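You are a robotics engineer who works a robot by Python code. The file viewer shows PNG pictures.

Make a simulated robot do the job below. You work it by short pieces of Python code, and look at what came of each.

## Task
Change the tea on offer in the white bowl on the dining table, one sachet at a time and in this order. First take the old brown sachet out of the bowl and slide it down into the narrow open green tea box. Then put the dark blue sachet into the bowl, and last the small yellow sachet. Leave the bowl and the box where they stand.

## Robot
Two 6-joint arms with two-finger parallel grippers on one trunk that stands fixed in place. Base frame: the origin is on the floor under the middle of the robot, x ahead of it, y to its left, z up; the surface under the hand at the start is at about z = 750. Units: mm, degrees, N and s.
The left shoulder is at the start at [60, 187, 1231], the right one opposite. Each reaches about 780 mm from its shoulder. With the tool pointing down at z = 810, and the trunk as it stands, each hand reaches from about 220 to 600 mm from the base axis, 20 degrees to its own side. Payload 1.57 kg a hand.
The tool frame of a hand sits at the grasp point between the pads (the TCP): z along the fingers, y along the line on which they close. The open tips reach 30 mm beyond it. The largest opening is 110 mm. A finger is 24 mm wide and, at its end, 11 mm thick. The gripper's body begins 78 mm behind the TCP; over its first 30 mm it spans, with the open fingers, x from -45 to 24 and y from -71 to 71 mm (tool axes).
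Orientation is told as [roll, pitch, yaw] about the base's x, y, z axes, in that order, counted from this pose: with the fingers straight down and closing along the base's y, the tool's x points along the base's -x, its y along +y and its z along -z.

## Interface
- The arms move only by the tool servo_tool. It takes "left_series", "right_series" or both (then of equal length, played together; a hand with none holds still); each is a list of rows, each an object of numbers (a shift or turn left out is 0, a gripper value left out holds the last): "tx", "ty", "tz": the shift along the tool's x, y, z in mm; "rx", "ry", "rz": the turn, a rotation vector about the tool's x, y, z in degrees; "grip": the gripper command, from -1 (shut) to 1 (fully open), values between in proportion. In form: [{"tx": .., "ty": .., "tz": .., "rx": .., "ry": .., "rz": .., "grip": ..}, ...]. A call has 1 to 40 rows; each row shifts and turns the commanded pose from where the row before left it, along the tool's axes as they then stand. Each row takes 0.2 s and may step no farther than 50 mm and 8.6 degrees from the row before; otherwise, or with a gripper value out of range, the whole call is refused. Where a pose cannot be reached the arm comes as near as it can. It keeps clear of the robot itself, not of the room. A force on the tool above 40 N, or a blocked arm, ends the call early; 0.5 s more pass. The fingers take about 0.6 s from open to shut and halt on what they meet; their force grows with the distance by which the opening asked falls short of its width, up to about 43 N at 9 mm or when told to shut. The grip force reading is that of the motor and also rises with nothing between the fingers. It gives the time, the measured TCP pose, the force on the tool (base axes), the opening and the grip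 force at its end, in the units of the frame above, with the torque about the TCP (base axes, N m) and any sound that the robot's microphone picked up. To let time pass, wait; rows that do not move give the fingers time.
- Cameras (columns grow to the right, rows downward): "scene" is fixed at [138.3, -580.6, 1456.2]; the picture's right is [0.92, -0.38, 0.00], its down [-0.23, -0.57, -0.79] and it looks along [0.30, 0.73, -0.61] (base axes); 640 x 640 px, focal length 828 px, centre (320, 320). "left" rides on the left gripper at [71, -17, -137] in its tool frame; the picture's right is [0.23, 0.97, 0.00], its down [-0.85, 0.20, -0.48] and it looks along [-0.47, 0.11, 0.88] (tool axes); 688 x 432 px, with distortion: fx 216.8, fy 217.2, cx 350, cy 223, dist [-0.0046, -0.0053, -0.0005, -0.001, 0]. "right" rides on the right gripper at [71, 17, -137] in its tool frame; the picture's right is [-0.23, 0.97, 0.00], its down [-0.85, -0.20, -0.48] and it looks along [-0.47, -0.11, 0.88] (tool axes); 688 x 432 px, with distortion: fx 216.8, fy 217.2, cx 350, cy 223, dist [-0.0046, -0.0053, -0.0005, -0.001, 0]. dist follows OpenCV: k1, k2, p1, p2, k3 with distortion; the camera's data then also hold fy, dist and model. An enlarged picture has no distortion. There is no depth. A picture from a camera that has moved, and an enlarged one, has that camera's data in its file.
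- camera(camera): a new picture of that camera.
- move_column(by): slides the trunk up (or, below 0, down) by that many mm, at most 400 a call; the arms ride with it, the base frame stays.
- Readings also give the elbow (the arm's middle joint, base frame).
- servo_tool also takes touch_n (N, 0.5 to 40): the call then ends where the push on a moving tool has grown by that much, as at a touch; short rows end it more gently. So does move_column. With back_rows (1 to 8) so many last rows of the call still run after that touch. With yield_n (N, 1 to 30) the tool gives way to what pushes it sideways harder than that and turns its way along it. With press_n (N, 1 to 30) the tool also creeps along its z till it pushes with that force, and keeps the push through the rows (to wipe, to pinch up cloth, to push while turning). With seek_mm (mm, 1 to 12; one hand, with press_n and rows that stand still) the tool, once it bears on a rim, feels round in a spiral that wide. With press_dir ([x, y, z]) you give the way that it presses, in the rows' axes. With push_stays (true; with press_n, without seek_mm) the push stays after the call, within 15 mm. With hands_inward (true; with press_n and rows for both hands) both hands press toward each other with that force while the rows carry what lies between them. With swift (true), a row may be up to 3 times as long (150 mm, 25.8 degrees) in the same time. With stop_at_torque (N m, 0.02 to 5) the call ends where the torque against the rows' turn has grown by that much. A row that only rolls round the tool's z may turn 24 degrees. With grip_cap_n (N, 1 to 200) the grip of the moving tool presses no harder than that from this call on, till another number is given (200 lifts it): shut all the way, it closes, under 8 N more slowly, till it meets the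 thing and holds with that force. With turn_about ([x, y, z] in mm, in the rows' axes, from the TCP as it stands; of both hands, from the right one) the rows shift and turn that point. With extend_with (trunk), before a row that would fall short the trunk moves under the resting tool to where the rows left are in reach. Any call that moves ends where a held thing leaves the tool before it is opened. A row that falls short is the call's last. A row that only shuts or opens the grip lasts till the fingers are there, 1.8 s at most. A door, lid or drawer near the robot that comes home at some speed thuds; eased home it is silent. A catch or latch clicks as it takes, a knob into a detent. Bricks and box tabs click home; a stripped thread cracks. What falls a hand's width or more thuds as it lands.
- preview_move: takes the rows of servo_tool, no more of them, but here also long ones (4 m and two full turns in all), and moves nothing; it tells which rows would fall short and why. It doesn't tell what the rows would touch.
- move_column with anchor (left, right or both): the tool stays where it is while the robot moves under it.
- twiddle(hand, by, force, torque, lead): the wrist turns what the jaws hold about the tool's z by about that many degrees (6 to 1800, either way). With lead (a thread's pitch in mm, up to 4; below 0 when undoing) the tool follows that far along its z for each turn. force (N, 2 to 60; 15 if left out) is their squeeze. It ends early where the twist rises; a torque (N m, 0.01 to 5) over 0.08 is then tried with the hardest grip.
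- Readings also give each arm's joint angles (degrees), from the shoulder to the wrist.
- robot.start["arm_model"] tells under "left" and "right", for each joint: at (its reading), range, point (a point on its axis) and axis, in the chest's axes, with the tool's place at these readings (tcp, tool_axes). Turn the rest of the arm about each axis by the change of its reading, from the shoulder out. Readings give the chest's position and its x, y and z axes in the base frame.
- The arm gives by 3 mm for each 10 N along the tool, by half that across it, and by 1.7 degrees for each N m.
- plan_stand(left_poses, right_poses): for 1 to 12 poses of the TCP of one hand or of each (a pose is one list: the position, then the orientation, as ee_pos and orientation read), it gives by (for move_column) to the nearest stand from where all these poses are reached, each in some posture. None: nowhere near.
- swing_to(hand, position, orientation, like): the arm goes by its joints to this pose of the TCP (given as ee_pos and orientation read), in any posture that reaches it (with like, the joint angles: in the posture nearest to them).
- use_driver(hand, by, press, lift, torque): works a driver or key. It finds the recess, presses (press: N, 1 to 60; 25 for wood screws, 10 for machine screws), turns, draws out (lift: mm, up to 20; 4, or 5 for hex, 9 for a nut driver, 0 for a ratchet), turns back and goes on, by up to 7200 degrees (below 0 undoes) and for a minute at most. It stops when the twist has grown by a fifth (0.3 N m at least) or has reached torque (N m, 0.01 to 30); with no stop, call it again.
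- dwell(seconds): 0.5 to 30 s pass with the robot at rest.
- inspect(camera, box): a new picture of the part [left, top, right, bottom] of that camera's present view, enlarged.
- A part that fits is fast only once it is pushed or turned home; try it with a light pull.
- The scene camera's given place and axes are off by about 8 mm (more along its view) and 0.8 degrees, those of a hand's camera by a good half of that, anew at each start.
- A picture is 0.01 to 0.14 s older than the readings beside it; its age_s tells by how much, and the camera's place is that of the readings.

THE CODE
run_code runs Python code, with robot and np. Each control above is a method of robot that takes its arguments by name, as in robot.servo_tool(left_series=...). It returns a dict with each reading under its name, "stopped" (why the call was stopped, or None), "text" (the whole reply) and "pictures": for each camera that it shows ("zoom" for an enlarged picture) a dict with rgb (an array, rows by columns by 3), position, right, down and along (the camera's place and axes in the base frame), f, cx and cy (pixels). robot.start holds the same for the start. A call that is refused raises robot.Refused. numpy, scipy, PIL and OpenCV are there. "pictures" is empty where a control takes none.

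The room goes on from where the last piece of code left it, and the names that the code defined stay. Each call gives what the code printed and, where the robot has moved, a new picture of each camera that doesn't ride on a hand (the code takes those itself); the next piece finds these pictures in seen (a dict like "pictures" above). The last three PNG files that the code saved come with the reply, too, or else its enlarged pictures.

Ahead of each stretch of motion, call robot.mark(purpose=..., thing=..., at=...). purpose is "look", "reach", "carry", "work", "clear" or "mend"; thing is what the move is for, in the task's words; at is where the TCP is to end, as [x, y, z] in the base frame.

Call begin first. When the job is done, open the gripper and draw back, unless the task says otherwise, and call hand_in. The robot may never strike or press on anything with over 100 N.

Request:
begin()

```text
The code runs in /workdir/runs/start0.
t: 0.0
left_ee_pos: [383.3, 197.3, 1087.6]
left_orientation: [0.0, 0.1, -0.1]
left_ft_force: [1.0, 0.5, -0.5]
left_moment: [-0.01, 0.01, -0.01]
left_gripper_width: 110.2
left_grip_force: 0.1
left_joint angles: [1.9, 19.0, 0.0, 117.7, 0.0, 43.3, -1.9]
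left_elbow: [180.0, 190.2, 1491.2]
right_ee_pos: [504.1, -180.5, 1148.5]
right_orientation: [0.0, 0.1, 0.0]
right_ft_force: [-0.5, -0.6, -1.0]
right_moment: [-0.01, 0.01, -0.04]
right_gripper_width: 109.8
right_grip_force: 0.1
right_joint angles: [-1.0, 35.8, 0.0, 73.3, 0.0, 70.9, 1.0]
right_elbow: [257.6, -182.8, 1444.9]
trunk travel left (down, up): [-759.0, 231.0]
chest position: [1.2, -0.1, 1230.0]
chest axes: [[1.0, -0.0002, -0.0014], [0.0002, 1.0, -0.0001], [0.0014, 0.0001, 1.0]]
at 0 s; pictures: scene
```

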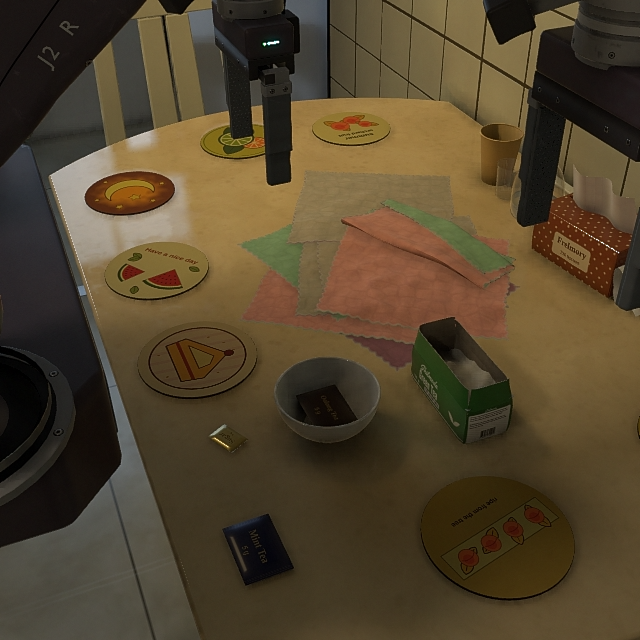

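```python
from PIL import Image
import cv2
print(robot.start.keys())
P0=robot.start['pictures']['scene']
print({k:v for k,v in P0.items() if k!='rgb'})
def save(p,n,scale=1):
    im=Image.fromarray(p['rgb'] if isinstance(p,dict) else p)
    if scale!=1: im=im.resize((int(im.width*scale),int(im.height*scale)),Image.LANCZOS)
    im.save(n)
R0=robot.camera(camera='right')['pictures']['right']
L0=robot.camera(camera='left')['pictures']['left']
print({k:v for k,v in R0.items() if k!='rgb'})
save(R0,'r0.png',2);save(L0,'l0.png',2)
Z=robot.inspect(camera='scene',box=[260,290,530,470])['pictures']['zoom']
print({k:v for k,v in Z.items() if k!='rgb'},Z['rgb'].shape)
save(Z,'z0.png')
print(robot.start['arm_model'])
```

```text
dict_keys(['stopped', 'text', 't', 'left_ee_pos', 'left_orientation', 'left_ft_force', 'left_moment', 'left_gripper_width', 'left_grip_force', 'left_joint angles', 'left_elbow', 'right_ee_pos', 'right_orientation', 'right_ft_force', 'right_moment', 'right_gripper_width', 'right_grip_force', 'right_joint angles', 'right_elbow', 'trunk travel left (down, up)', 'chest position', 'chest axes', 'pictures', 'arm_model'])
{'position': array([ 138.3, -580.6, 1456.2]), 'right': array([ 0.9245, -0.3811,  0.    ]), 'down': array([-0.2333, -0.5659, -0.7908]), 'along': array([ 0.3014,  0.7311, -0.6121]), 'f': 827.8, 'cx': 320.0, 'cy': 320.0, 'age_s': 0.117}
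{'position': array([ 434.5, -164. , 1285.7]), 'right': array([ 2.284e-01,  9.736e-01, -8.000e-04]), 'down': array([ 0.8553, -0.2003,  0.4777]), 'along': array([ 0.4649, -0.1098, -0.8785]), 'f': 216.8, 'cx': 350.0, 'cy': 223.0, 'fy': 217.2, 'dist': array([-0.0046, -0.0053, -0.0005, -0.001 ,  0.    ]), 'model': 'radial', 'age_s': 0.046}
{'position': array([ 138.3, -580.6, 1456.2]), 'right': array([ 0.9245, -0.3811,  0.    ]), 'down': array([-0.2333, -0.5659, -0.7908]), 'along': array([ 0.3014,  0.7311, -0.6121]), 'f': 1962.2, 'cx': 142.2, 'cy': 177.8, 'age_s': 0.117} (640, 640, 3)
{'left': {'at': [1.85, 18.98, 0.0, 117.7, -0.01, 43.29, -1.86], 'range': [[-129.0, 129.0], [-18.0, 155.0], [0.0, 0.0], [2.0, 147.0], [-164.0, 164.0], [-55.0, 115.0], [-172.0, 172.0]], 'point': [[58.4, 187.3, -99.6], [58.2, 187.3, 0.4], [86.0, 188.2, 81.5], [182.2, 191.3, 259.9], [261.7, 193.9, 224.4], [379.1, 197.7, 100.3], [379.2, 197.7, 30.3]], 'axis': [[-0.0014, -0.0001, 1.0], [-0.0323, 0.9995, 0.0], [0.0, 0.0, 0.0], [-0.0323, 0.9995, 0.0], [-0.6869, -0.0222, 0.7265], [-0.0322, 0.9995, 0.0001], [-0.002, -0.0002, 1.0]], 'slides': [False, False, False, False, False, False, False], 'tcp': [379.6, 197.7, -142.7], 'tool_axes': [[-1.0, 0.0003, -0.002], [0.0003, 1.0, 0.0002], [0.002, 0.0002, -1.0]]}, 'right': {'at': [-0.96, 35.76, 0.0, 73.32, -0.01, 70.91, 0.97], 'range': [[-129.0, 129.0], [-18.0, 155.0], [0.0, 0.0], [2.0, 147.0], [-164.0, 164.0], [-55.0, 115.0], [-172.0, 172.0]], 'point': [[58.4, -187.4, -99.6], [58.2, -187.4, 0.4], [108.2, -186.6, 70.0], [251.9, -184.2, 213.0], [338.8, -182.7, 218.4], [500.4, -180.0, 162.8], [500.5, -180.0, 92.8]], 'axis': [[0.0014, 0.0001, -1.0], [-0.0168, 0.9999, 0.0], [0.0, 0.0, 0.0], [-0.0168, 0.9999, 0.0], [0.9454, 0.0159, -0.3254], [-0.0169, 0.9999, -0.0001],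 [0.0017, 0.0, -1.0]], 'slides': [False, False, False, False, False, False, False], 'tcp': [500.8, -180.0, -80.2], 'tool_axes': [[-1.0, 0.0001, -0.0017], [0.0001, 1.0, 0.0], [0.0017, 0.0, -1.0]]}}
at 0 s; pictures: r0.png, l0.png, z0.png
```

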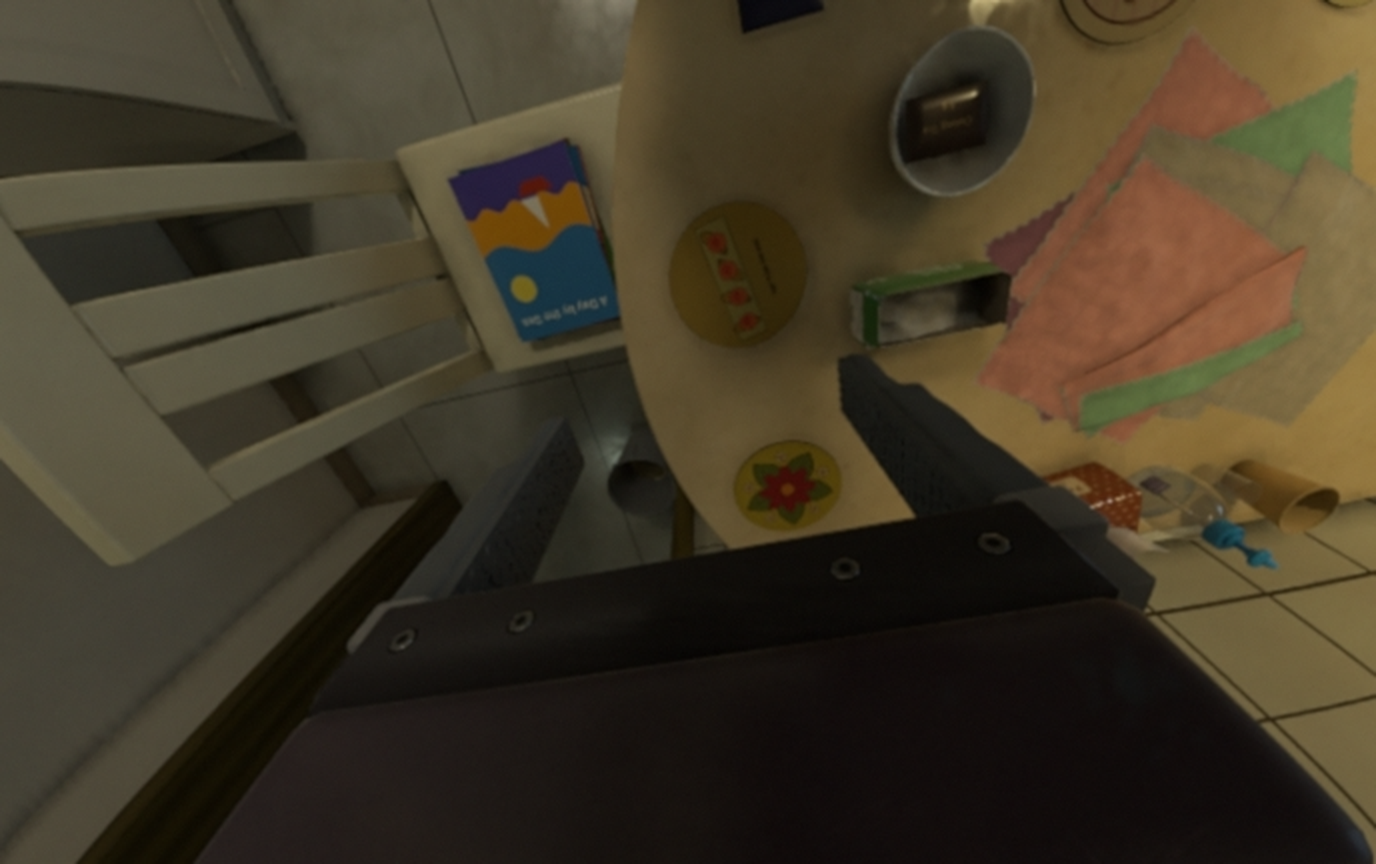

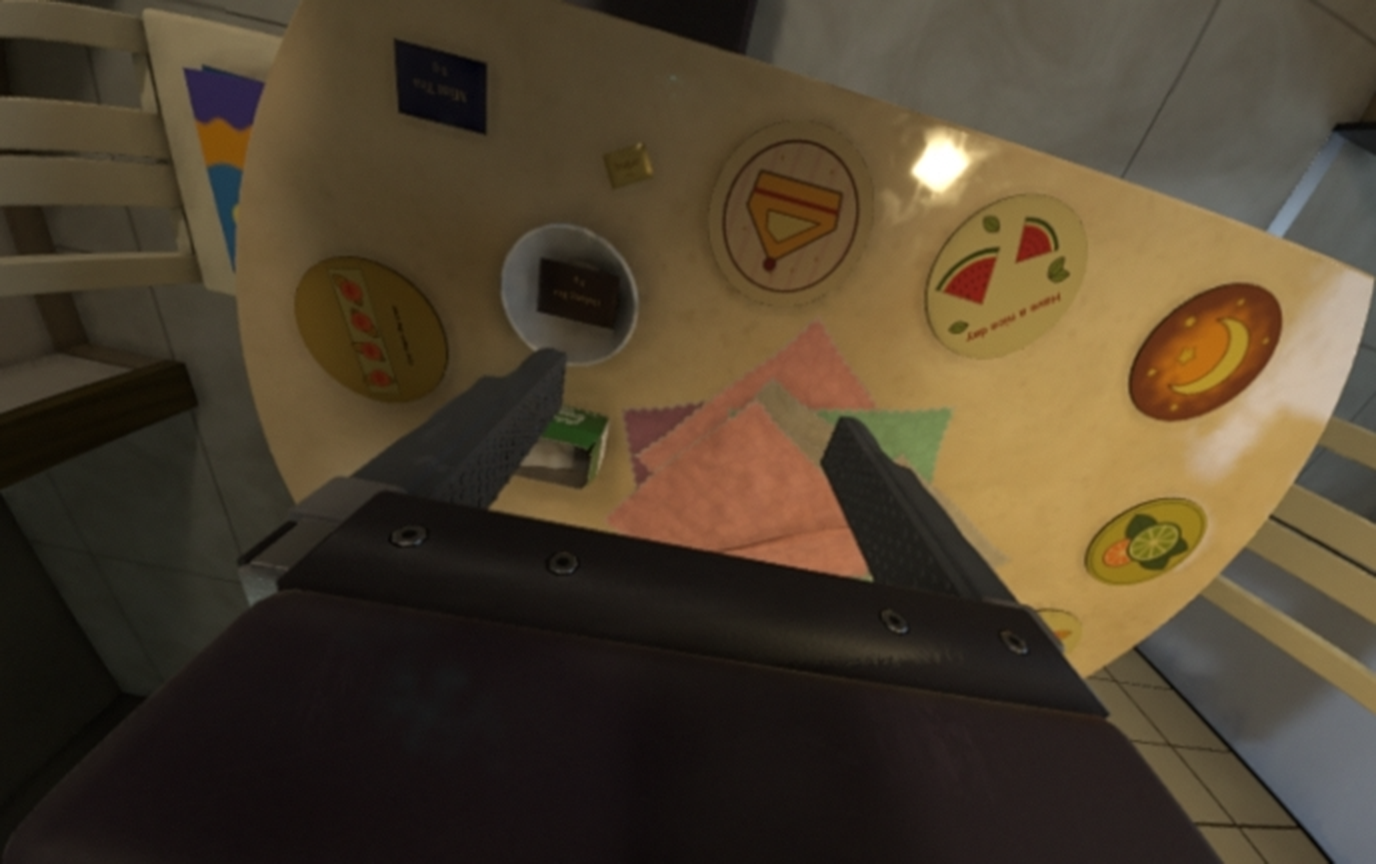

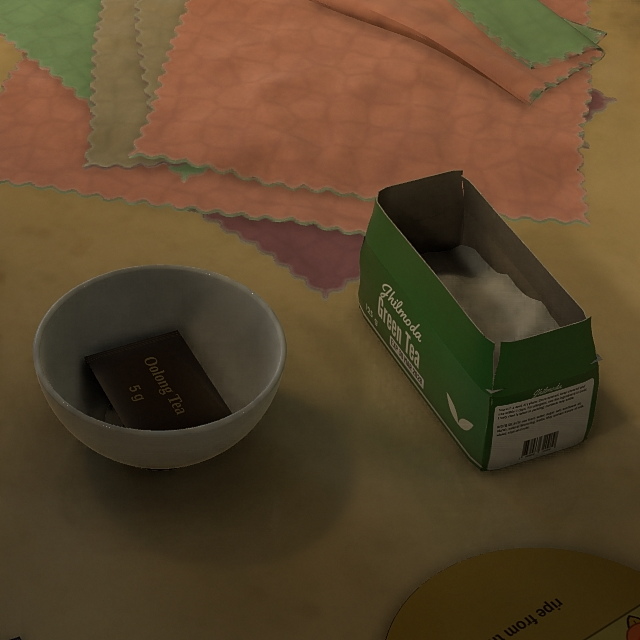

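```python
def zoom(cam,box,name=None,gain=1.0,gamma=1.0):
    p=robot.inspect(camera=cam,box=box)['pictures']['zoom']
    if name:
        a=np.clip((p['rgb']/255.*gain),0,1)**gamma*255
        save(a.astype(np.uint8),name,1.5 if a.shape[1]<700 else 1)
    return p
Zb=zoom('scene',[270,345,385,460],'zb.png',1.6,0.75)
Zx=zoom('scene',[395,310,535,450],'zx.png',1.6,0.75)
Zs=zoom('scene',[170,410,350,590],'zs.png',1.6,0.75)
print(Zb['rgb'].shape)
```

```text
(640, 640, 3)
at 0 s; pictures: zb.png, zx.png, zs.png
```

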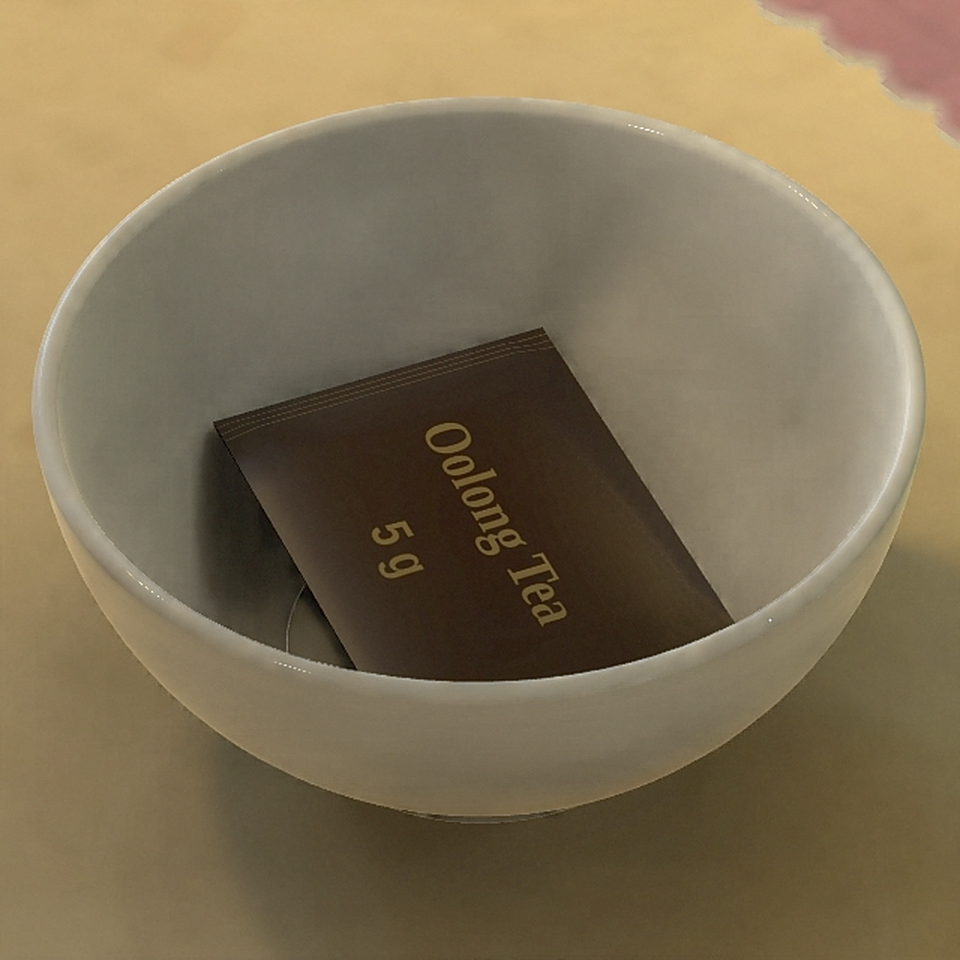

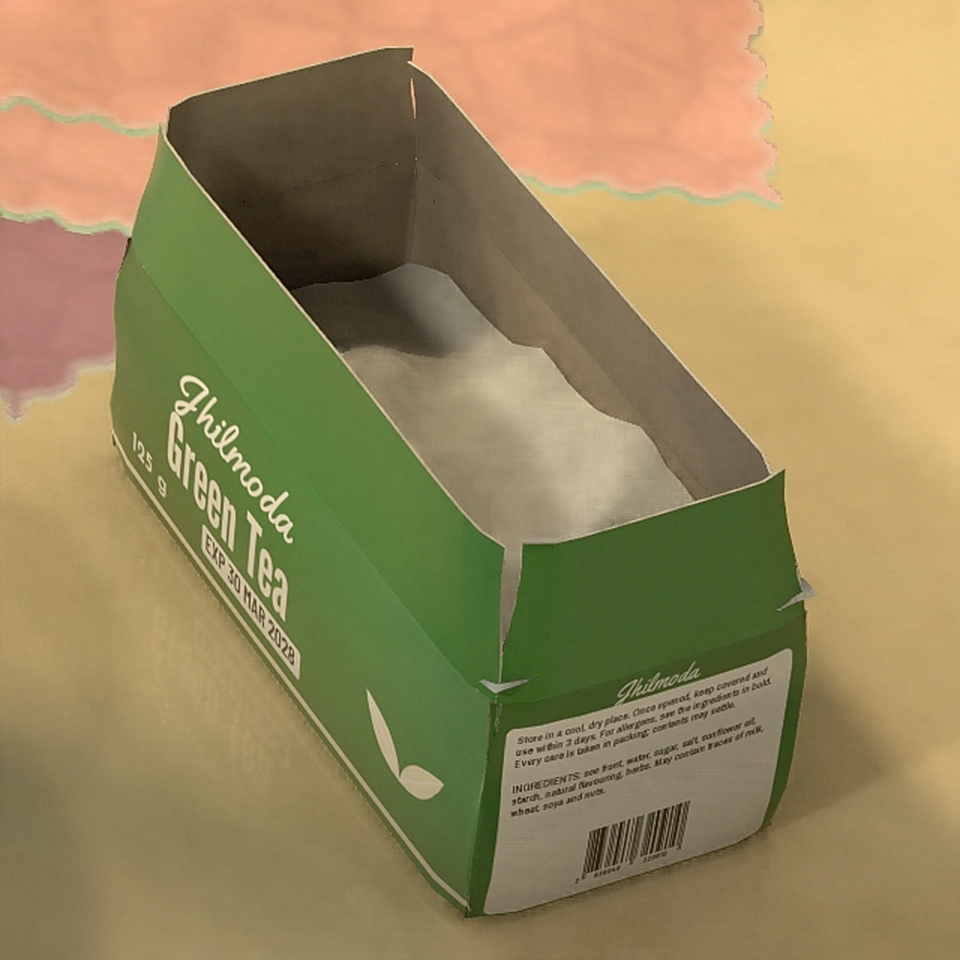

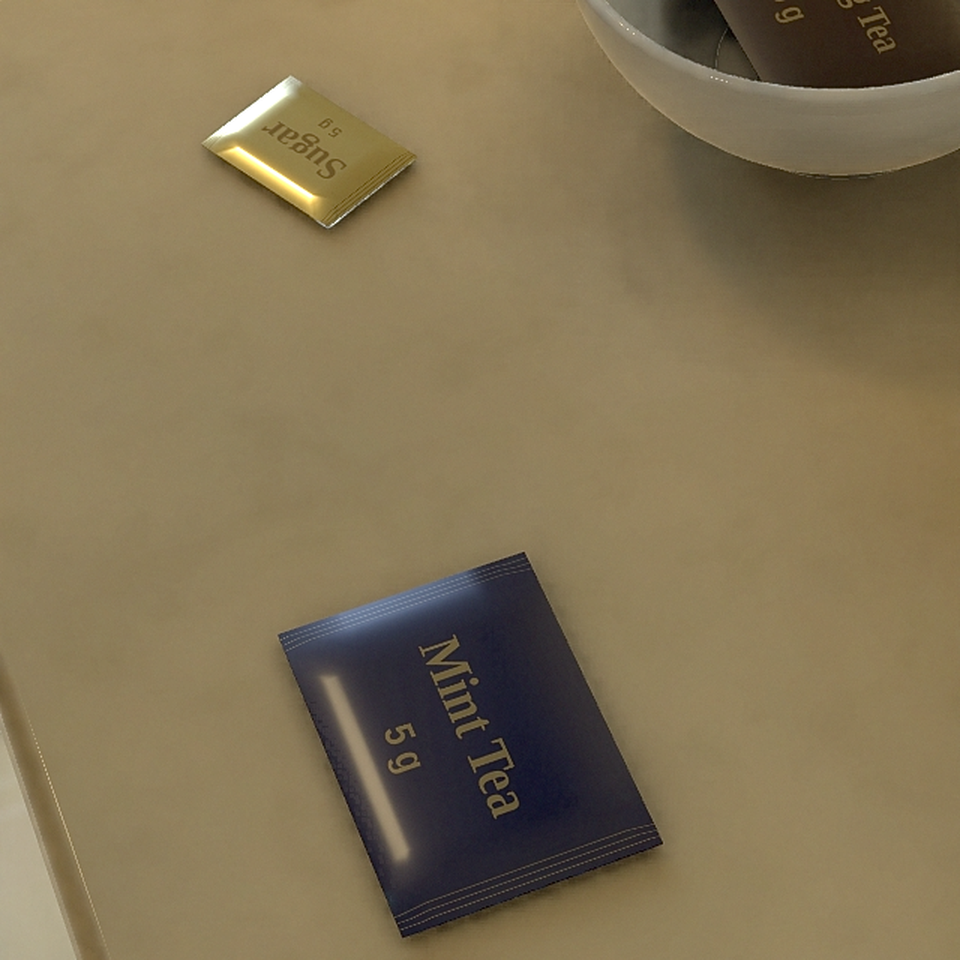

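```python
Lb=zoom('left',[235,100,335,200],'lb.png',1.8,0.75)
Rb=zoom('right',[430,5,530,105],'rb.png',1.8,0.75)
Rx=zoom('right',[415,100,515,200],'rx.png',1.8,0.75)
print(Lb['rgb'].shape,{k:v for k,v in Lb.items() if k!='rgb'})
```

```text
(433, 688, 3) {'position': array([ 311.3,  181.2, 1222.3]), 'right': array([-2.27e-01,  9.74e-01, -7.00e-04]), 'down': array([0.8554, 0.1997, 0.4779]), 'along': array([ 0.4656,  0.1078, -0.8785]), 'f': 937.7, 'cx': 625.3, 'cy': 532.1, 'age_s': 0.024}
at 0 s; pictures: lb.png, rb.png, rx.png
```

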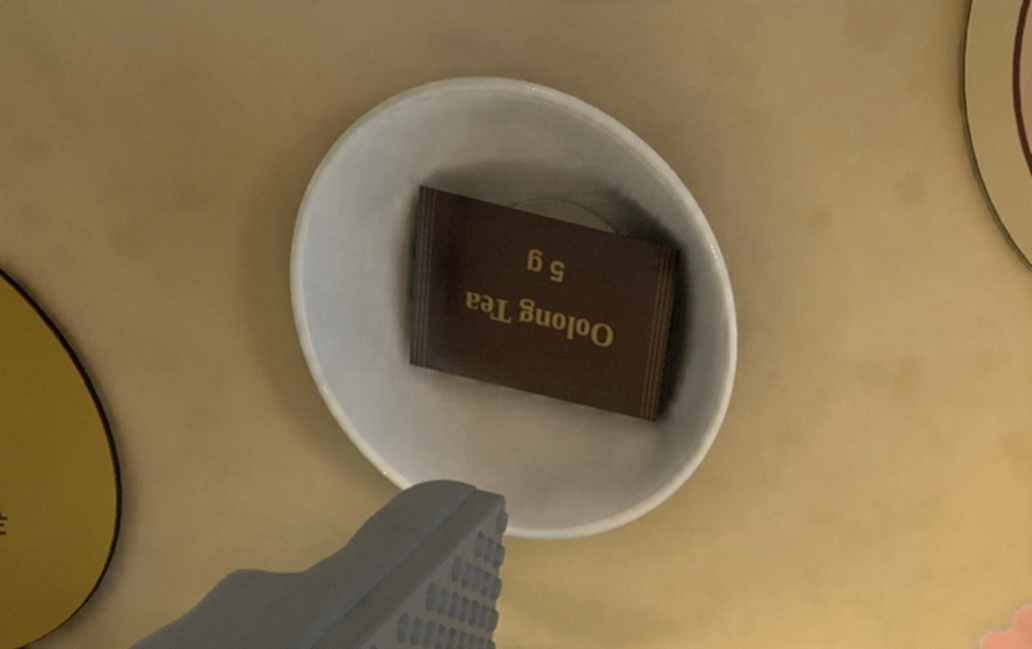

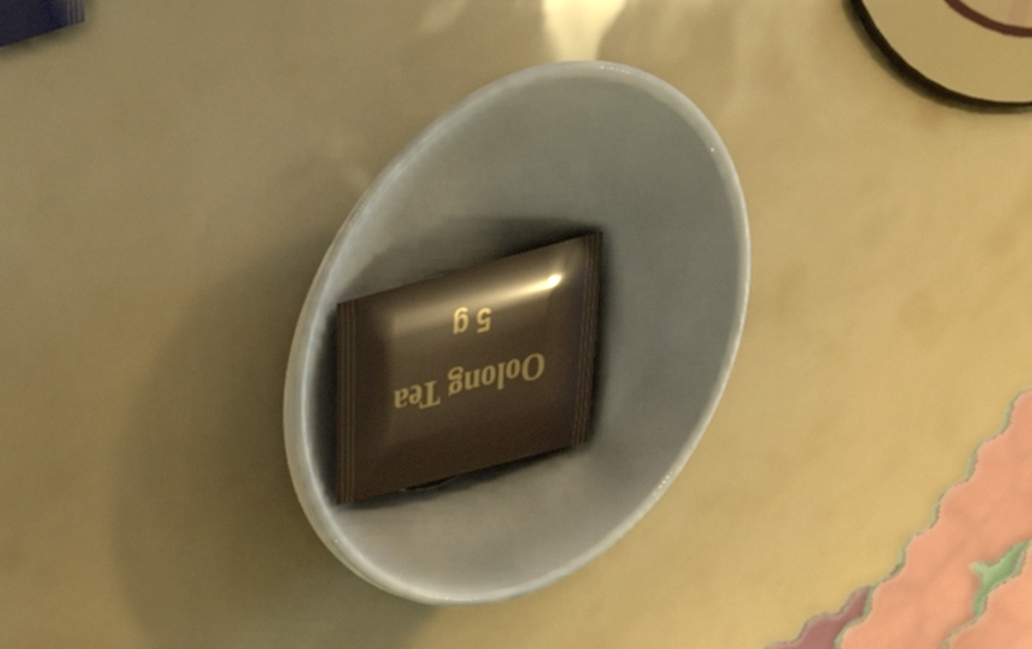

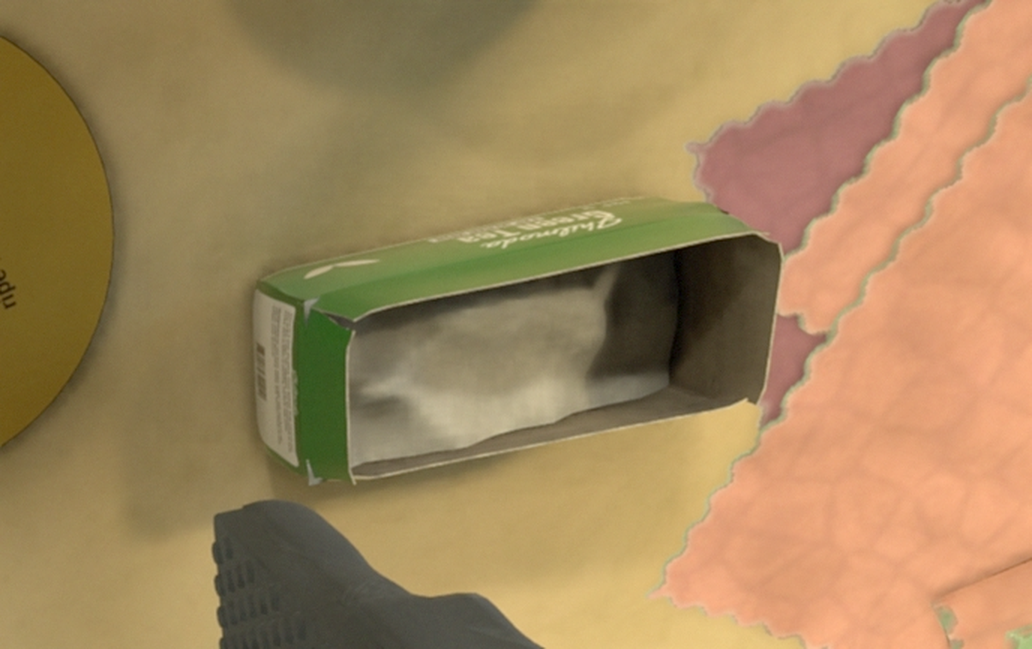

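```python
def ray(p,u,v,s=1.0):
    u=(u+0.5)/s-0.5 if s!=1 else u; v=(v+0.5)/s-0.5 if s!=1 else v
    if 'dist' in p and p['dist'] is not None:
        K=np.array([[p['f'],0,p['cx']],[0,p['fy'],p['cy']],[0,0,1]])
        x,y=cv2.undistortPoints(np.array([[[u,v]]],float),K,np.array(p['dist']))[0,0]
    else:
        x=(u-p['cx'])/p['f'];y=(v-p['cy'])/p.get('fy',p['f'])
    d=np.array(p['along'])+x*np.array(p['right'])+y*np.array(p['down'])
    return np.array(p['position'],float),d/np.linalg.norm(d)
def onz(r,z):
    o,d=r; return o+d*(z-o[2])/d[2]
def tri(*rs):
    A=np.zeros((3,3));b=np.zeros(3)
    for o,d in rs:
        M=np.eye(3)-np.outer(d,d);A+=M;b+=M@o
    X=np.linalg.solve(A,b)
    return X.round(1),[round(float(np.linalg.norm(np.cross(X-o,d))),1) for o,d in rs]
def proj(p,X,s=1.0):
    X=np.atleast_2d(X)-p['position']
    z=X@p['along'];x=X@p['right']/z;y=X@p['down']/z
    if 'dist' in p:
        k1,k2,p1,p2,k3=p['dist'];r2=x*x+y*y;c=1+k1*r2+k2*r2*r2
        x,y=x*c+2*p1*x*y+p2*(r2+2*x*x),y*c+p1*(r2+2*y*y)+2*p2*x*y
    return np.stack([(p['cx']+p['f']*x+.5)*s-.5,(p['cy']+p.get('fy',p['f'])*y+.5)*s-.5],1)
np.set_printoptions(suppress=True,precision=2)
s=1.5
print('brown')
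print(tri(ray(Zb,214,422,s),ray(Lb,680,251,s),ray(Rb,602,232,s)), tri(ray(Lb,680,251,s),ray(Rb,602,232,s)))
print(tri(ray(Zb,542,327,s),ray(Lb,657,421,s),ray(Rb,588,441,s)), tri(ray(Lb,657,421,s),ray(Rb,588,441,s)))
print(tri(ray(Lb,420,185,s),ray(Rb,337,304,s)))
print(tri(ray(Lb,410,364,s),ray(Rb,337,505,s)))
print('box')
for a,b in [((503,547),(353,322)),((784,470),(354,483)),((164,124),(767,234)),((412,48),(760,403)),((412,63),(752,402)),((469,916),(258,282))]:
    print(tri(ray(Zx,*a,s),ray(Rx,*b,s)))
print('blue')
for a in [(278,634),(524,552),(663,843),(402,937)]: print(onz(ray(Zs,*a,s),753))
print('yellow')
for a in [(291,75),(416,157),(328,228),(202,144)]: print(onz(ray(Zs,*a,s),753))
Ls=zoom('left',[185,5,345,105],'ls.png',1.8,0.75)
Lx=zoom('left',[235,180,335,260],'lx.png',1.8,0.75)
Rs=zoom('right',[350,0,450,60],'rs.png',1.8,0.75)
```

```text
brown
(array([389.3, 118.9, 768.9]), [5.6, 3.9, 5.4]) (array([387.1, 119.8, 776.3]), [2.8, 2.8])
(array([441.9, 119.1, 768.8]), [5.1, 3.9, 5.3]) (array([439.1, 119.9, 775.9]), [3.1, 3.1])
(array([386.4,  43.5, 776.8]), [3.0, 3.0])
(array([438.6,  43.2, 776.6]), [2.8, 2.8])
box
(array([556.9,  -1.4, 818.5]), [2.2, 2.2])
(array([610.7,  -2.4, 817.7]), [2.1, 2.1])
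(array([561.2, 127.5, 813.3]), [3.1, 3.1])
(array([617.3, 133.5, 809.5]), [2.7, 2.7])
(array([617.5, 133. , 806.3]), [2.6, 2.6])
(array([555.8,  -7.4, 737.6]), [3.0, 3.0])
blue
[253.71 -31.78 753.  ]
[305.11 -31.13 753.  ]
[ 306.24 -105.69  753.  ]
[ 254.56 -106.41  753.  ]
yellow
[301.84 115.17 753.  ]
[319.68  80.47 753.  ]
[295.45  67.66 753.  ]
[277.39 102.16 753.  ]
at 0 s; pictures: ls.png, lx.png, rs.png
```

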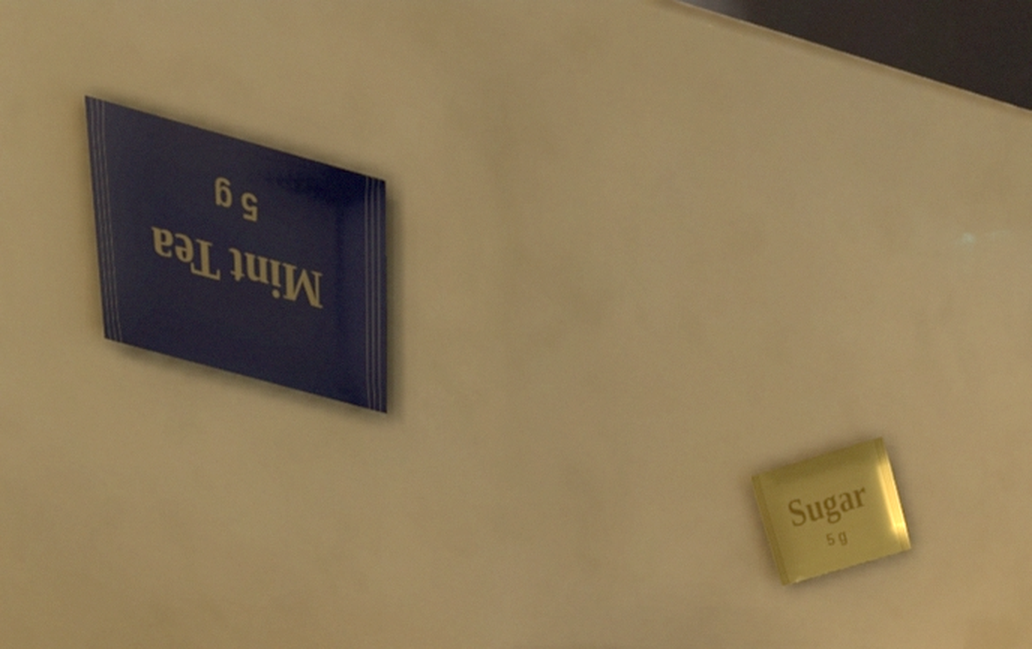

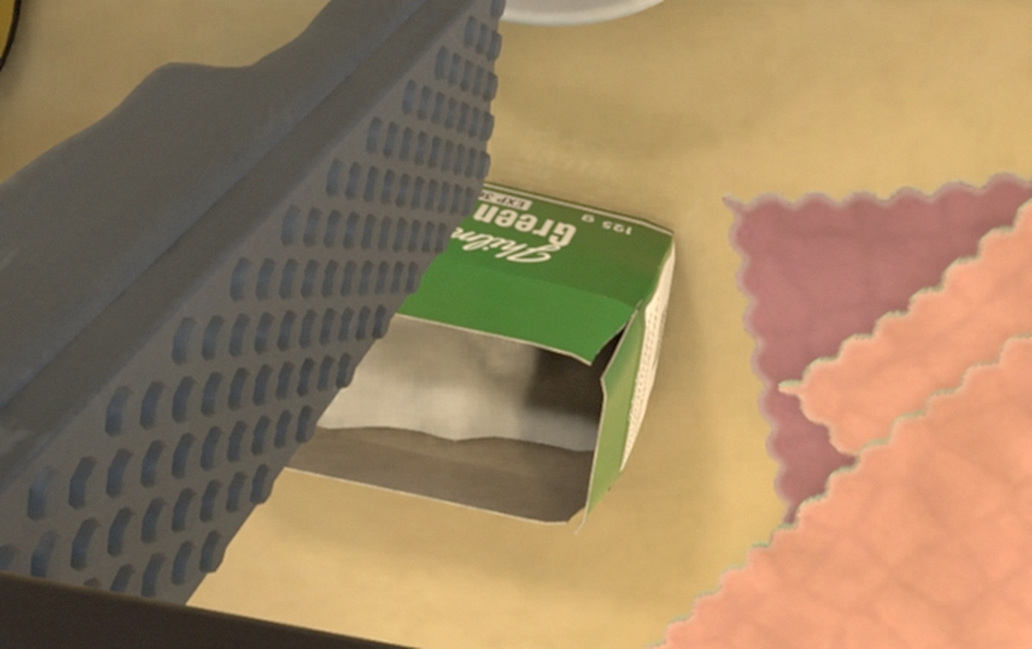

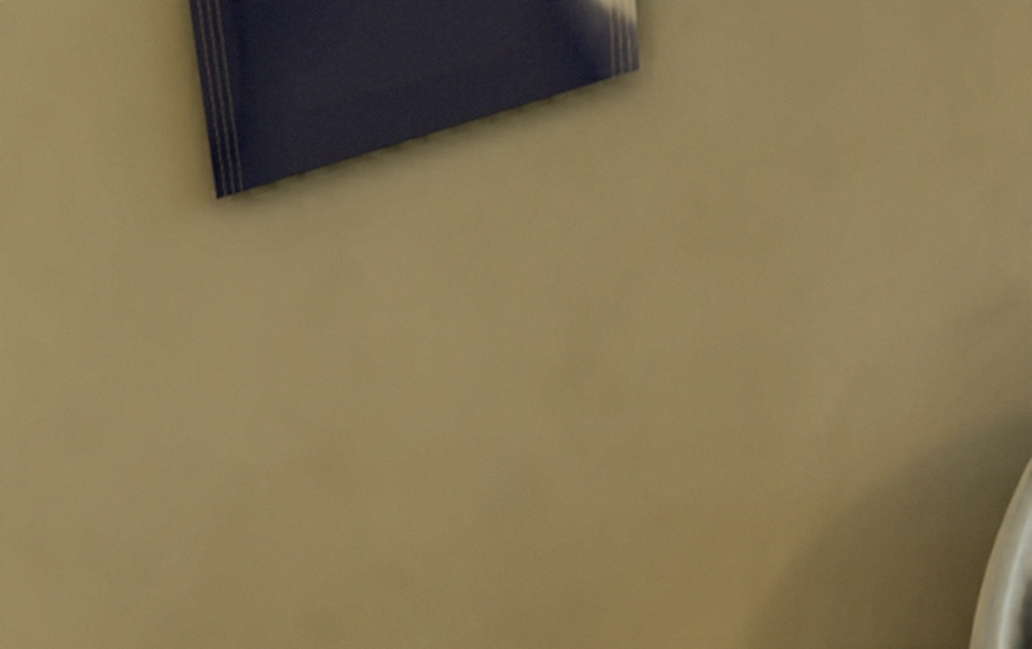

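```python
from scipy.spatial.transform import Rotation as Rot
from scipy.optimize import least_squares
# ortho-rectify zooms on the table plane and match features
def ortho(p,z,x0,x1,y0,y1,res=0.5):
    xs=np.arange(x1,x0,-res);ys=np.arange(y1,y0,-res)
    Y,X=np.meshgrid(ys,xs)
    uv=proj(p,np.stack([X.ravel(),Y.ravel(),np.full(X.size,z)],1)).reshape(X.shape+(2,)).astype(np.float32)
    return cv2.remap(p['rgb'],uv[...,0],uv[...,1],cv2.INTER_CUBIC)
def zoom_at(cam,X,half,base):
    c=np.array([[X[0]+a*half,X[1]+b*half,X[2]] for a in(-1,1) for b in (-1,1)])
    uv=proj(base,c);H,W=base['rgb'].shape[:2]
    b=[max(0,int(uv[:,0].min())),max(0,int(uv[:,1].min())),min(W,int(uv[:,0].max())+1),min(H,int(uv[:,1].max())+1)]
    if b[2]-b[0]<10 or b[3]-b[1]<10: return None
    return zoom(cam,b)
cands={'straw':(497,538),'cake':(197,360),'melon':(157,270),'moon':(130,192),'purple':(398,362),'pinkcorner':(503,335),'pinkL':(248,315),'fold':(345,222),'fold2':(500,275),'greenL':(247,245)}
tiles=[];ZZ={}
for n,uv in cands.items():
    X=onz(ray(P0,*uv),753);row=[]
    for cam,base in(('scene',P0),('left',L0),('right',R0)):
        p=zoom_at(cam,X,55,base);ZZ[n,cam]=p
        row.append(ortho(p,753,X[0]-50,X[0]+50,X[1]-50,X[1]+50)[:200,:200] if p else np.zeros((200,200,3),np.uint8))
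    ZZ[n]=(X,row);tiles.append(np.vstack(row));print(n,X)
save((np.clip(np.hstack(tiles)/255*1.6,0,1)**.8*255).astype(np.uint8),'t.png')
```

```text
straw [ 513.44 -151.5   753.  ]
cake [303.48 241.62 753.  ]
melon [304.59 466.5  753.  ]
moon [318.15 720.18 753.  ]
purple [544.42 137.97 753.  ]
pinkcorner [701.32 134.01 753.  ]
pinkL [395.81 308.25 753.  ]
fold [622.41 486.22 753.  ]
fold2 [774.77 258.37 753.  ]
greenL [451.89 481.1  753.  ]
at 0 s; pictures: t.png
```

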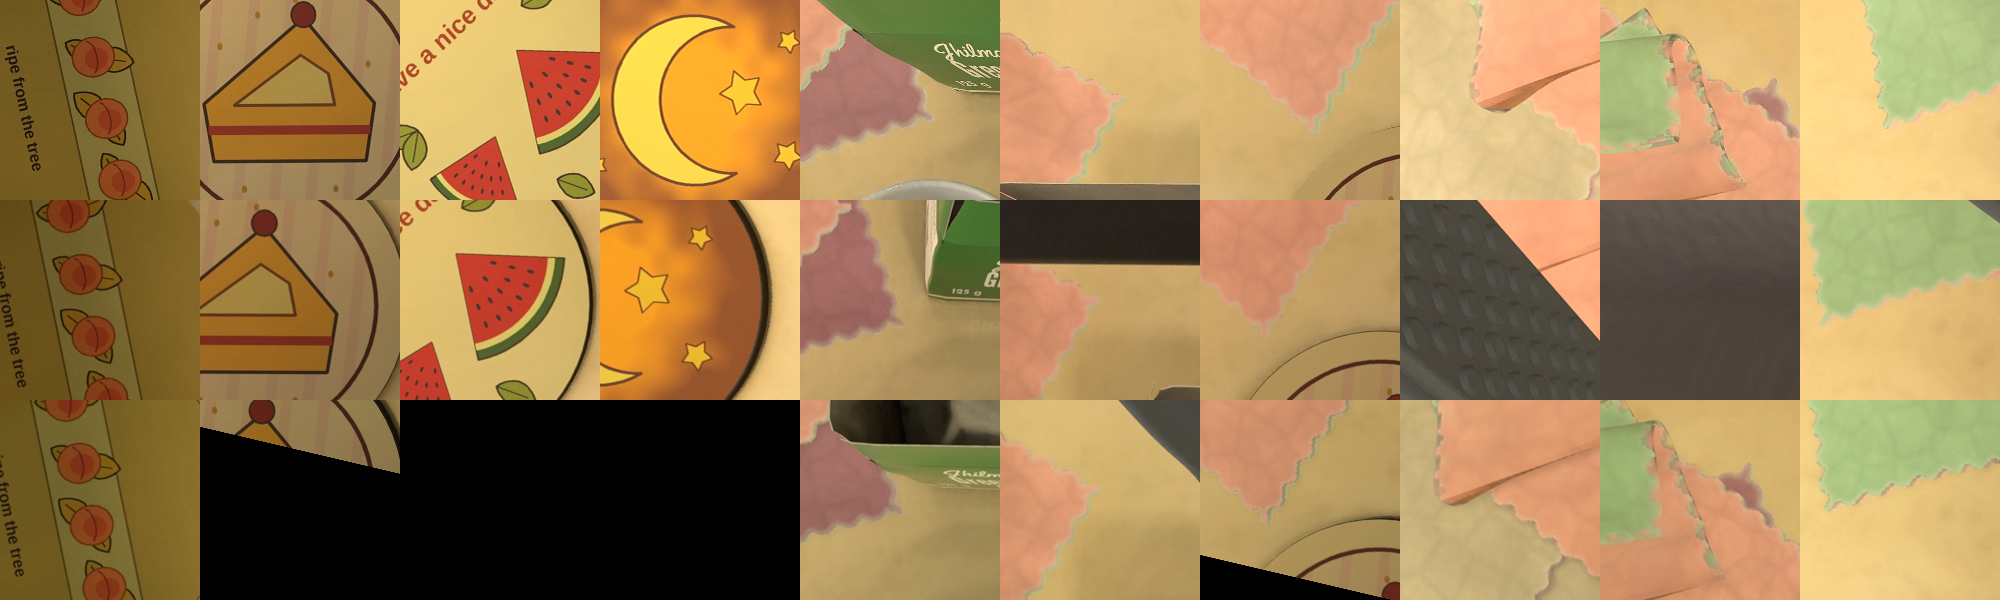

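```python
feat={'straw':[(106,118),(93,135),(92,125)],'cake':[(103,14),(64,23),(62,10)],'melon':[(117,50),(56,54),None],'moon':[(141,92),(47,90),None],
'purple':[(132,117),(103,123),(102,111)],'pinkcorner':[(123,97),(100,99),(101,87)],'pinkL':[(113,132),(66,136),(68,124)],'greenL':[(85,128),(22,124),(26,110)]}
obs=[] # (name, cam, pic, u, v)
for n,f in feat.items():
    X,row=ZZ[n]
    for i,cam in enumerate(('scene','left','right')):
        if f[i] is None: continue
        u,v=f[i]
        if i>0 and n!='cake':
            h=16;u0,v0=f[0]
            T=row[0][v0-h:v0+h+1,u0-h:u0+h+1];S=row[i][v-h-4:v+h+5,u-h-4:u+h+5]
            m=cv2.matchTemplate(cv2.resize(S,None,fx=4,fy=4),cv2.resize(T,None,fx=4,fy=4),cv2.TM_CCOEFF_NORMED);_,sc,_,l=cv2.minMaxLoc(m)
            print(n,cam,round(sc,2),l[0]/4-4,l[1]/4-4);u+=l[0]/4-4;v+=l[1]/4-4
        W=np.array([X[0]+50-0.5*v,X[1]+50-0.5*u,753]);p=ZZ[n,cam]
        obs.append((n,cam,p,*proj(p,W)[0]))
def add(n,cam,p,u,v,s=1.5): obs.append((n,cam,p,(u+.5)/s-.5,(v+.5)/s-.5))
add('br1','scene',Zb,214,422);add('br1','left',Lb,680,251);add('br1','right',Rb,602,232)
add('br2','scene',Zb,542,327);add('br2','left',Lb,657,421);add('br2','right',Rb,588,441)
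add('br3','left',Lb,410,364);add('br3','right',Rb,337,505)
add('br4','left',Lb,420,185);add('br4','right',Rb,337,304)
for n,a,b,c in [('bl1',(278,634),(385,180),None),('bl2',(524,552),(387,412),(639,68)),('bl3',(663,843),(105,337),(217,198)),('bl4',(402,937),(85,95),None),
  ('y1',(291,75),(911,548),None),('y2',(416,157),(785,585),None),('y3',(328,228),(752,476),None),('y4',(202,144),(882,437),None)]:
    add(n,'scene',Zs,*a);add(n,'left',Ls,*b)
    if c: add(n,'right',Rs,*c)
for n,a,b,c in [('x_near_long_lo',(503,547),(353,322),None),('x_end_lo_far',(784,470),(354,483),None),('x_near_long_hi',(164,124),(767,234),(590,363)),('x_end_hi_far',(412,48),(760,403),(577,533)),('x_base_lo',(469,916),(258,282),None),('x_end_lo_near',(524,544),(353,332),None),('x_end_hi_near',(169,108),(779,244),(602,378))]:
    add(n,'scene',Zx,*a);add(n,'right',Rx,*b)
    if c: add(n,'left',Lx,*c)
cams=['scene','left','right']
CAL={c:np.zeros(6) for c in cams}
def corr(p,cam,c=None):
    c=CAL[cam] if c is None else c
    M=np.stack([p['right'],p['down'],p['along']],1)
    M2=M@Rot.from_rotvec(np.radians(c[3:])).as_matrix()
    q=dict(p);q['position']=p['position']+M@c[:3];q['right'],q['down'],q['along']=M2.T
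    return q
zoff={'purple':(1,1),'pinkcorner':(1,1),'pinkL':(1,1),'greenL':(1,1),'straw':(4,1.5),'cake':(4,1.5),'melon':(4,1.5),'moon':(4,1.5),**{f'bl{i}':(3,1.5) for i in range(1,5)},**{f'y{i}':(2.5,1.5) for i in range(1,5)},'x_base_lo':(0,3)}
def bundle(tz=(750,3),verbose=True):
    names=sorted({o[0] for o in obs})
    X0=np.array([tri(*[ray(corr(o[2],o[1]),o[3],o[4]) for o in obs if o[0]==n])[0] for n in names])
    def res(x):
        C={c:x[6*i:6*i+6] for i,c in enumerate(cams)};T=x[18];X=x[19:].reshape(-1,3);r=[]
        for n,cam,p,u,v in obs:
            q=corr(p,cam,C[cam]);Xn=X[names.index(n)]
            e=(proj(q,Xn)[0]-[u,v])/p['f']*((Xn-q['position'])@q['along'])
            r+=list(e/(1.0 if n.startswith('x_') else 0.3))
        r+=list(C['scene']/[5,5,9,.5,.5,.5])+list(C['left']/[2.7,2.7,5,.3,.3,.3])+list(C['right']/[2.7,2.7,5,.3,.3,.3])
        r.append((T-tz[0])/tz[1])
        for n,(o,sg) in zoff.items(): r.append((X[names.index(n),2]-T-o)/sg)
        return np.array(r)
    sol=least_squares(res,np.concatenate([CAL[c] for c in cams]+[[750],X0.ravel()]))
    for i,c in enumerate(cams): CAL[c]=sol.x[6*i:6*i+6]
    PT=dict(zip(names,sol.x[19:].reshape(-1,3)))
    if verbose:
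        print(CAL,'table',sol.x[18],'cost',sol.cost)
        for n in names: print(n,PT[n],np.round([np.hypot(*sol.fun[2*i:2*i+2]) for i,o in enumerate(obs) if o[0]==n],1))
    return PT
PT=bundle()
```

```text
straw left 0.96 0.0 0.75
straw right 0.95 -0.75 -0.25
melon left 1.0 0.25 -0.5
moon left 0.82 0.75 -0.75
purple left 0.91 0.25 -0.25
purple right 0.93 1.0 0.0
pinkcorner left 0.81 -0.5 -0.25
pinkcorner right 0.92 -2.0 0.75
pinkL left 0.81 -0.5 0.0
pinkL right 0.81 -2.0 -1.5
greenL left 0.94 0.75 -0.25
greenL right 0.93 0.75 1.25
{'scene': array([-3.98,  0.92, -3.36,  0.49, -0.16,  0.82]), 'left': array([ 0.11,  2.01,  3.69,  0.31, -0.26, -0.31]), 'right': array([-0.9 , -1.  ,  0.69,  0.27, -0.01, -0.32])} table 750.8200684111985 cost 11.851817393314228
bl1 [247.37 -19.71 753.81] [0.4 0.4]
bl2 [299.05 -19.4  753.42] [0.3 0.5 0.2]
bl3 [299.41 -95.44 753.67] [0.4 0.2 0.2]
bl4 [247.68 -95.63 753.66] [0.6 0.6]
br1 [385.33 117.23 778.54] [0.3 0.7 0.5]
br2 [436.99 117.42 778.26] [0.8 1.  0.3]
br3 [436.8   41.38 778.63] [0.2 0.2]
br4 [385.01  41.43 778.79] [0. 0.]
cake [343.26 256.32 754.55] [0.4 0.5 0.4]
greenL [439.4  514.04 752.46] [0.7 0.3 0.2]
melon [328.47 481.77 754.5 ] [0.1 0.1]
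moon [323.51 734.53 754.05] [0.3 0.2]
pinkL [378.58 322.31 752.31] [0.6 0.6 0.8]
pinkcorner [701.42 132.94 752.14] [0.3 0.4 0.4]
purple [533.66 134.52 752.4 ] [0.2 0.3 0.2]
straw [ 497.   -148.4   755.05] [0.4 0.2 0.4]
x_base_lo [545.71 -11.11 751.18] [0.1 0.1]
x_end_hi_far [601.85 119.14 831.01] [0.6 0.5 0.1]
x_end_hi_near [552.95 120.18 831.14] [0.2 0.1 0. ]
x_end_lo_far [599.43  -7.39 830.85] [0.2 0.2]
x_end_lo_near [550.5   -6.23 831.05] [0. 0.]
x_near_long_hi [549.56 116.59 830.91] [0.3 0.2 0.1]
x_near_long_lo [547.04  -6.11 831.47] [0.4 0.4]
y1 [297.26 130.59 753.09] [0.2 0.2]
y2 [315.1   95.65 752.23] [0.5 0.5]
y3 [290.42  82.71 752.41] [0.6 0.5]
y4 [272.59 117.76 752.94] [0.2 0.2]
at 0 s; pictures: none, as the robot has not moved
```

```python
cZx,cRx,cLx=corr(Zx,'scene'),corr(Rx,'right'),corr(Lx,'left')
cZb,cRb,cLb=corr(Zb,'scene'),corr(Rb,'right'),corr(Lb,'left')
print('near long');
for a in [(167,140),(290,292),(400,437),(478,530)]: print(onz(ray(cZx,*a,s),831))
for a in [(372,314),(500,283),(620,259),(750,232)]: print(' R',onz(ray(cRx,*a,s),831))
print('far long')
for a in [(432,77),(520,178),(650,328),(765,457)]: print(onz(ray(cZx,*a,s),831))
for a in [(400,475),(560,443),(740,404)]: print(' R',onz(ray(cRx,*a,s),831))
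for a in [(290,468),(430,501),(560,523)]: print(' L',onz(ray(cLx,*a,s),831))
print('contents')
print(tri(ray(cZx,408,263,s),ray(cRx,669,386,s)))
print(tri(ray(cZx,541,348,s),ray(cRx,560,421,s)),tri(ray(cZx,541,348,s),ray(cLx,455,441,s)))
print(tri(ray(cZx,640,427,s),ray(cRx,470,445,s)))
for a in [(408,263),(445,275),(510,340),(541,348),(580,395),(640,427),(690,497)]:
    o,d=ray(cZx,*a,s);print('wall',o+d*(603-o[0])/d[0])
# bowl rim outer silhouettes
rim={'s':(cZb,[(33,400),(927,410),(480,97),(200,166),(760,160),(80,275),(880,268)]),
     'l':(cLb,[(291,270),(480,77),(737,345),(555,539),(335,140),(680,182),(690,472),(330,400)]),
     'r':(cRb,[(590,61),(750,250),(450,115),(690,470),(715,130),(560,575),(370,200)])}
def rimres(x):
    r=[]
    for p,pts in rim.values():
        for a in pts:
            W=onz(ray(p,*a,s),x[2]);r.append(np.hypot(*(W[:2]-x[:2]))-x[3])
    return r
so=least_squares(rimres,[411,79,810,62]);print('rim',so.x,np.round(so.fun,1))
BOWL=so.x
for p,pts in ((cLb,[(515,206),(555,199),(590,210),(615,232)]),(cZb,[(303,587),(289,620),(288,650)])):
    for z in (754,757,760):
        print(z,[round(float(np.hypot(*(onz(ray(p,*a,s),z)[:2]-BOWL[:2]))),1) for a in pts])
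a=ortho(cRx,831,520,630,-30,150,0.2);b=ortho(cZx,831,520,630,-30,150,0.2)
save((np.clip(np.vstack([a,b])/255*1.8,0,1)**.75*255).astype(np.uint8),'t.png')
```

```text
near long
[548.13 112.24 831.  ]
[547.3   65.97 831.  ]
[545.44  25.14 831.  ]
[545.42  -0.22 831.  ]
 R [546.34  -0.28 831.  ]
 R [545.81  38.21 831.  ]
 R [546.82  73.67 831.  ]
 R [547.6  111.43 831.  ]
far long
[600.83 109.36 831.  ]
[600.06  77.47 831.  ]
[598.88  32.78 831.  ]
[598.41  -3.57 831.  ]
 R [599.84   7.39 831.  ]
 R [600.67  57.96 831.  ]
 R [600.58 113.43 831.  ]
 L [599.03  43.74 831.  ]
 L [600.83  80.1  831.  ]
 L [599.76 114.23 831.  ]
contents
(array([608.9, 122.5, 775. ]), [0.0, 0.0])
(array([609. ,  78.3, 788.1]), [0.7, 0.7]) (array([607.7,  75.2, 791. ]), [0.2, 0.2])
(array([607.5,  43.9, 796.9]), [0.6, 0.6])
wall [603.   113.7  783.53]
wall [603.   101.28 789.95]
wall [603.    78.52 791.78]
wall [603.    68.83 797.35]
wall [603.    55.46 796.73]
wall [603.    37.01 803.83]
wall [603.    20.32 801.07]
rim [411.23  79.72 808.46  61.92] [ 0.3  0.6 -0.3 -0.4  0.3 -0.9 -0.4  0.5  0.7  0.1 -0.   1.5  0.  -0.5
 -1.3  0.3 -0.2 -0.6  2.6 -0.1 -1.  -1.1]
754 [28.8, 28.3, 27.6, 26.3]
757 [28.7, 28.6, 28.2, 27.0]
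760 [28.7, 29.0, 28.8, 27.7]
754 [30.3, 29.3, 28.1]
757 [28.8, 28.4, 27.9]
760 [27.4, 27.8, 28.0]
at 0 s; pictures: t.png
```

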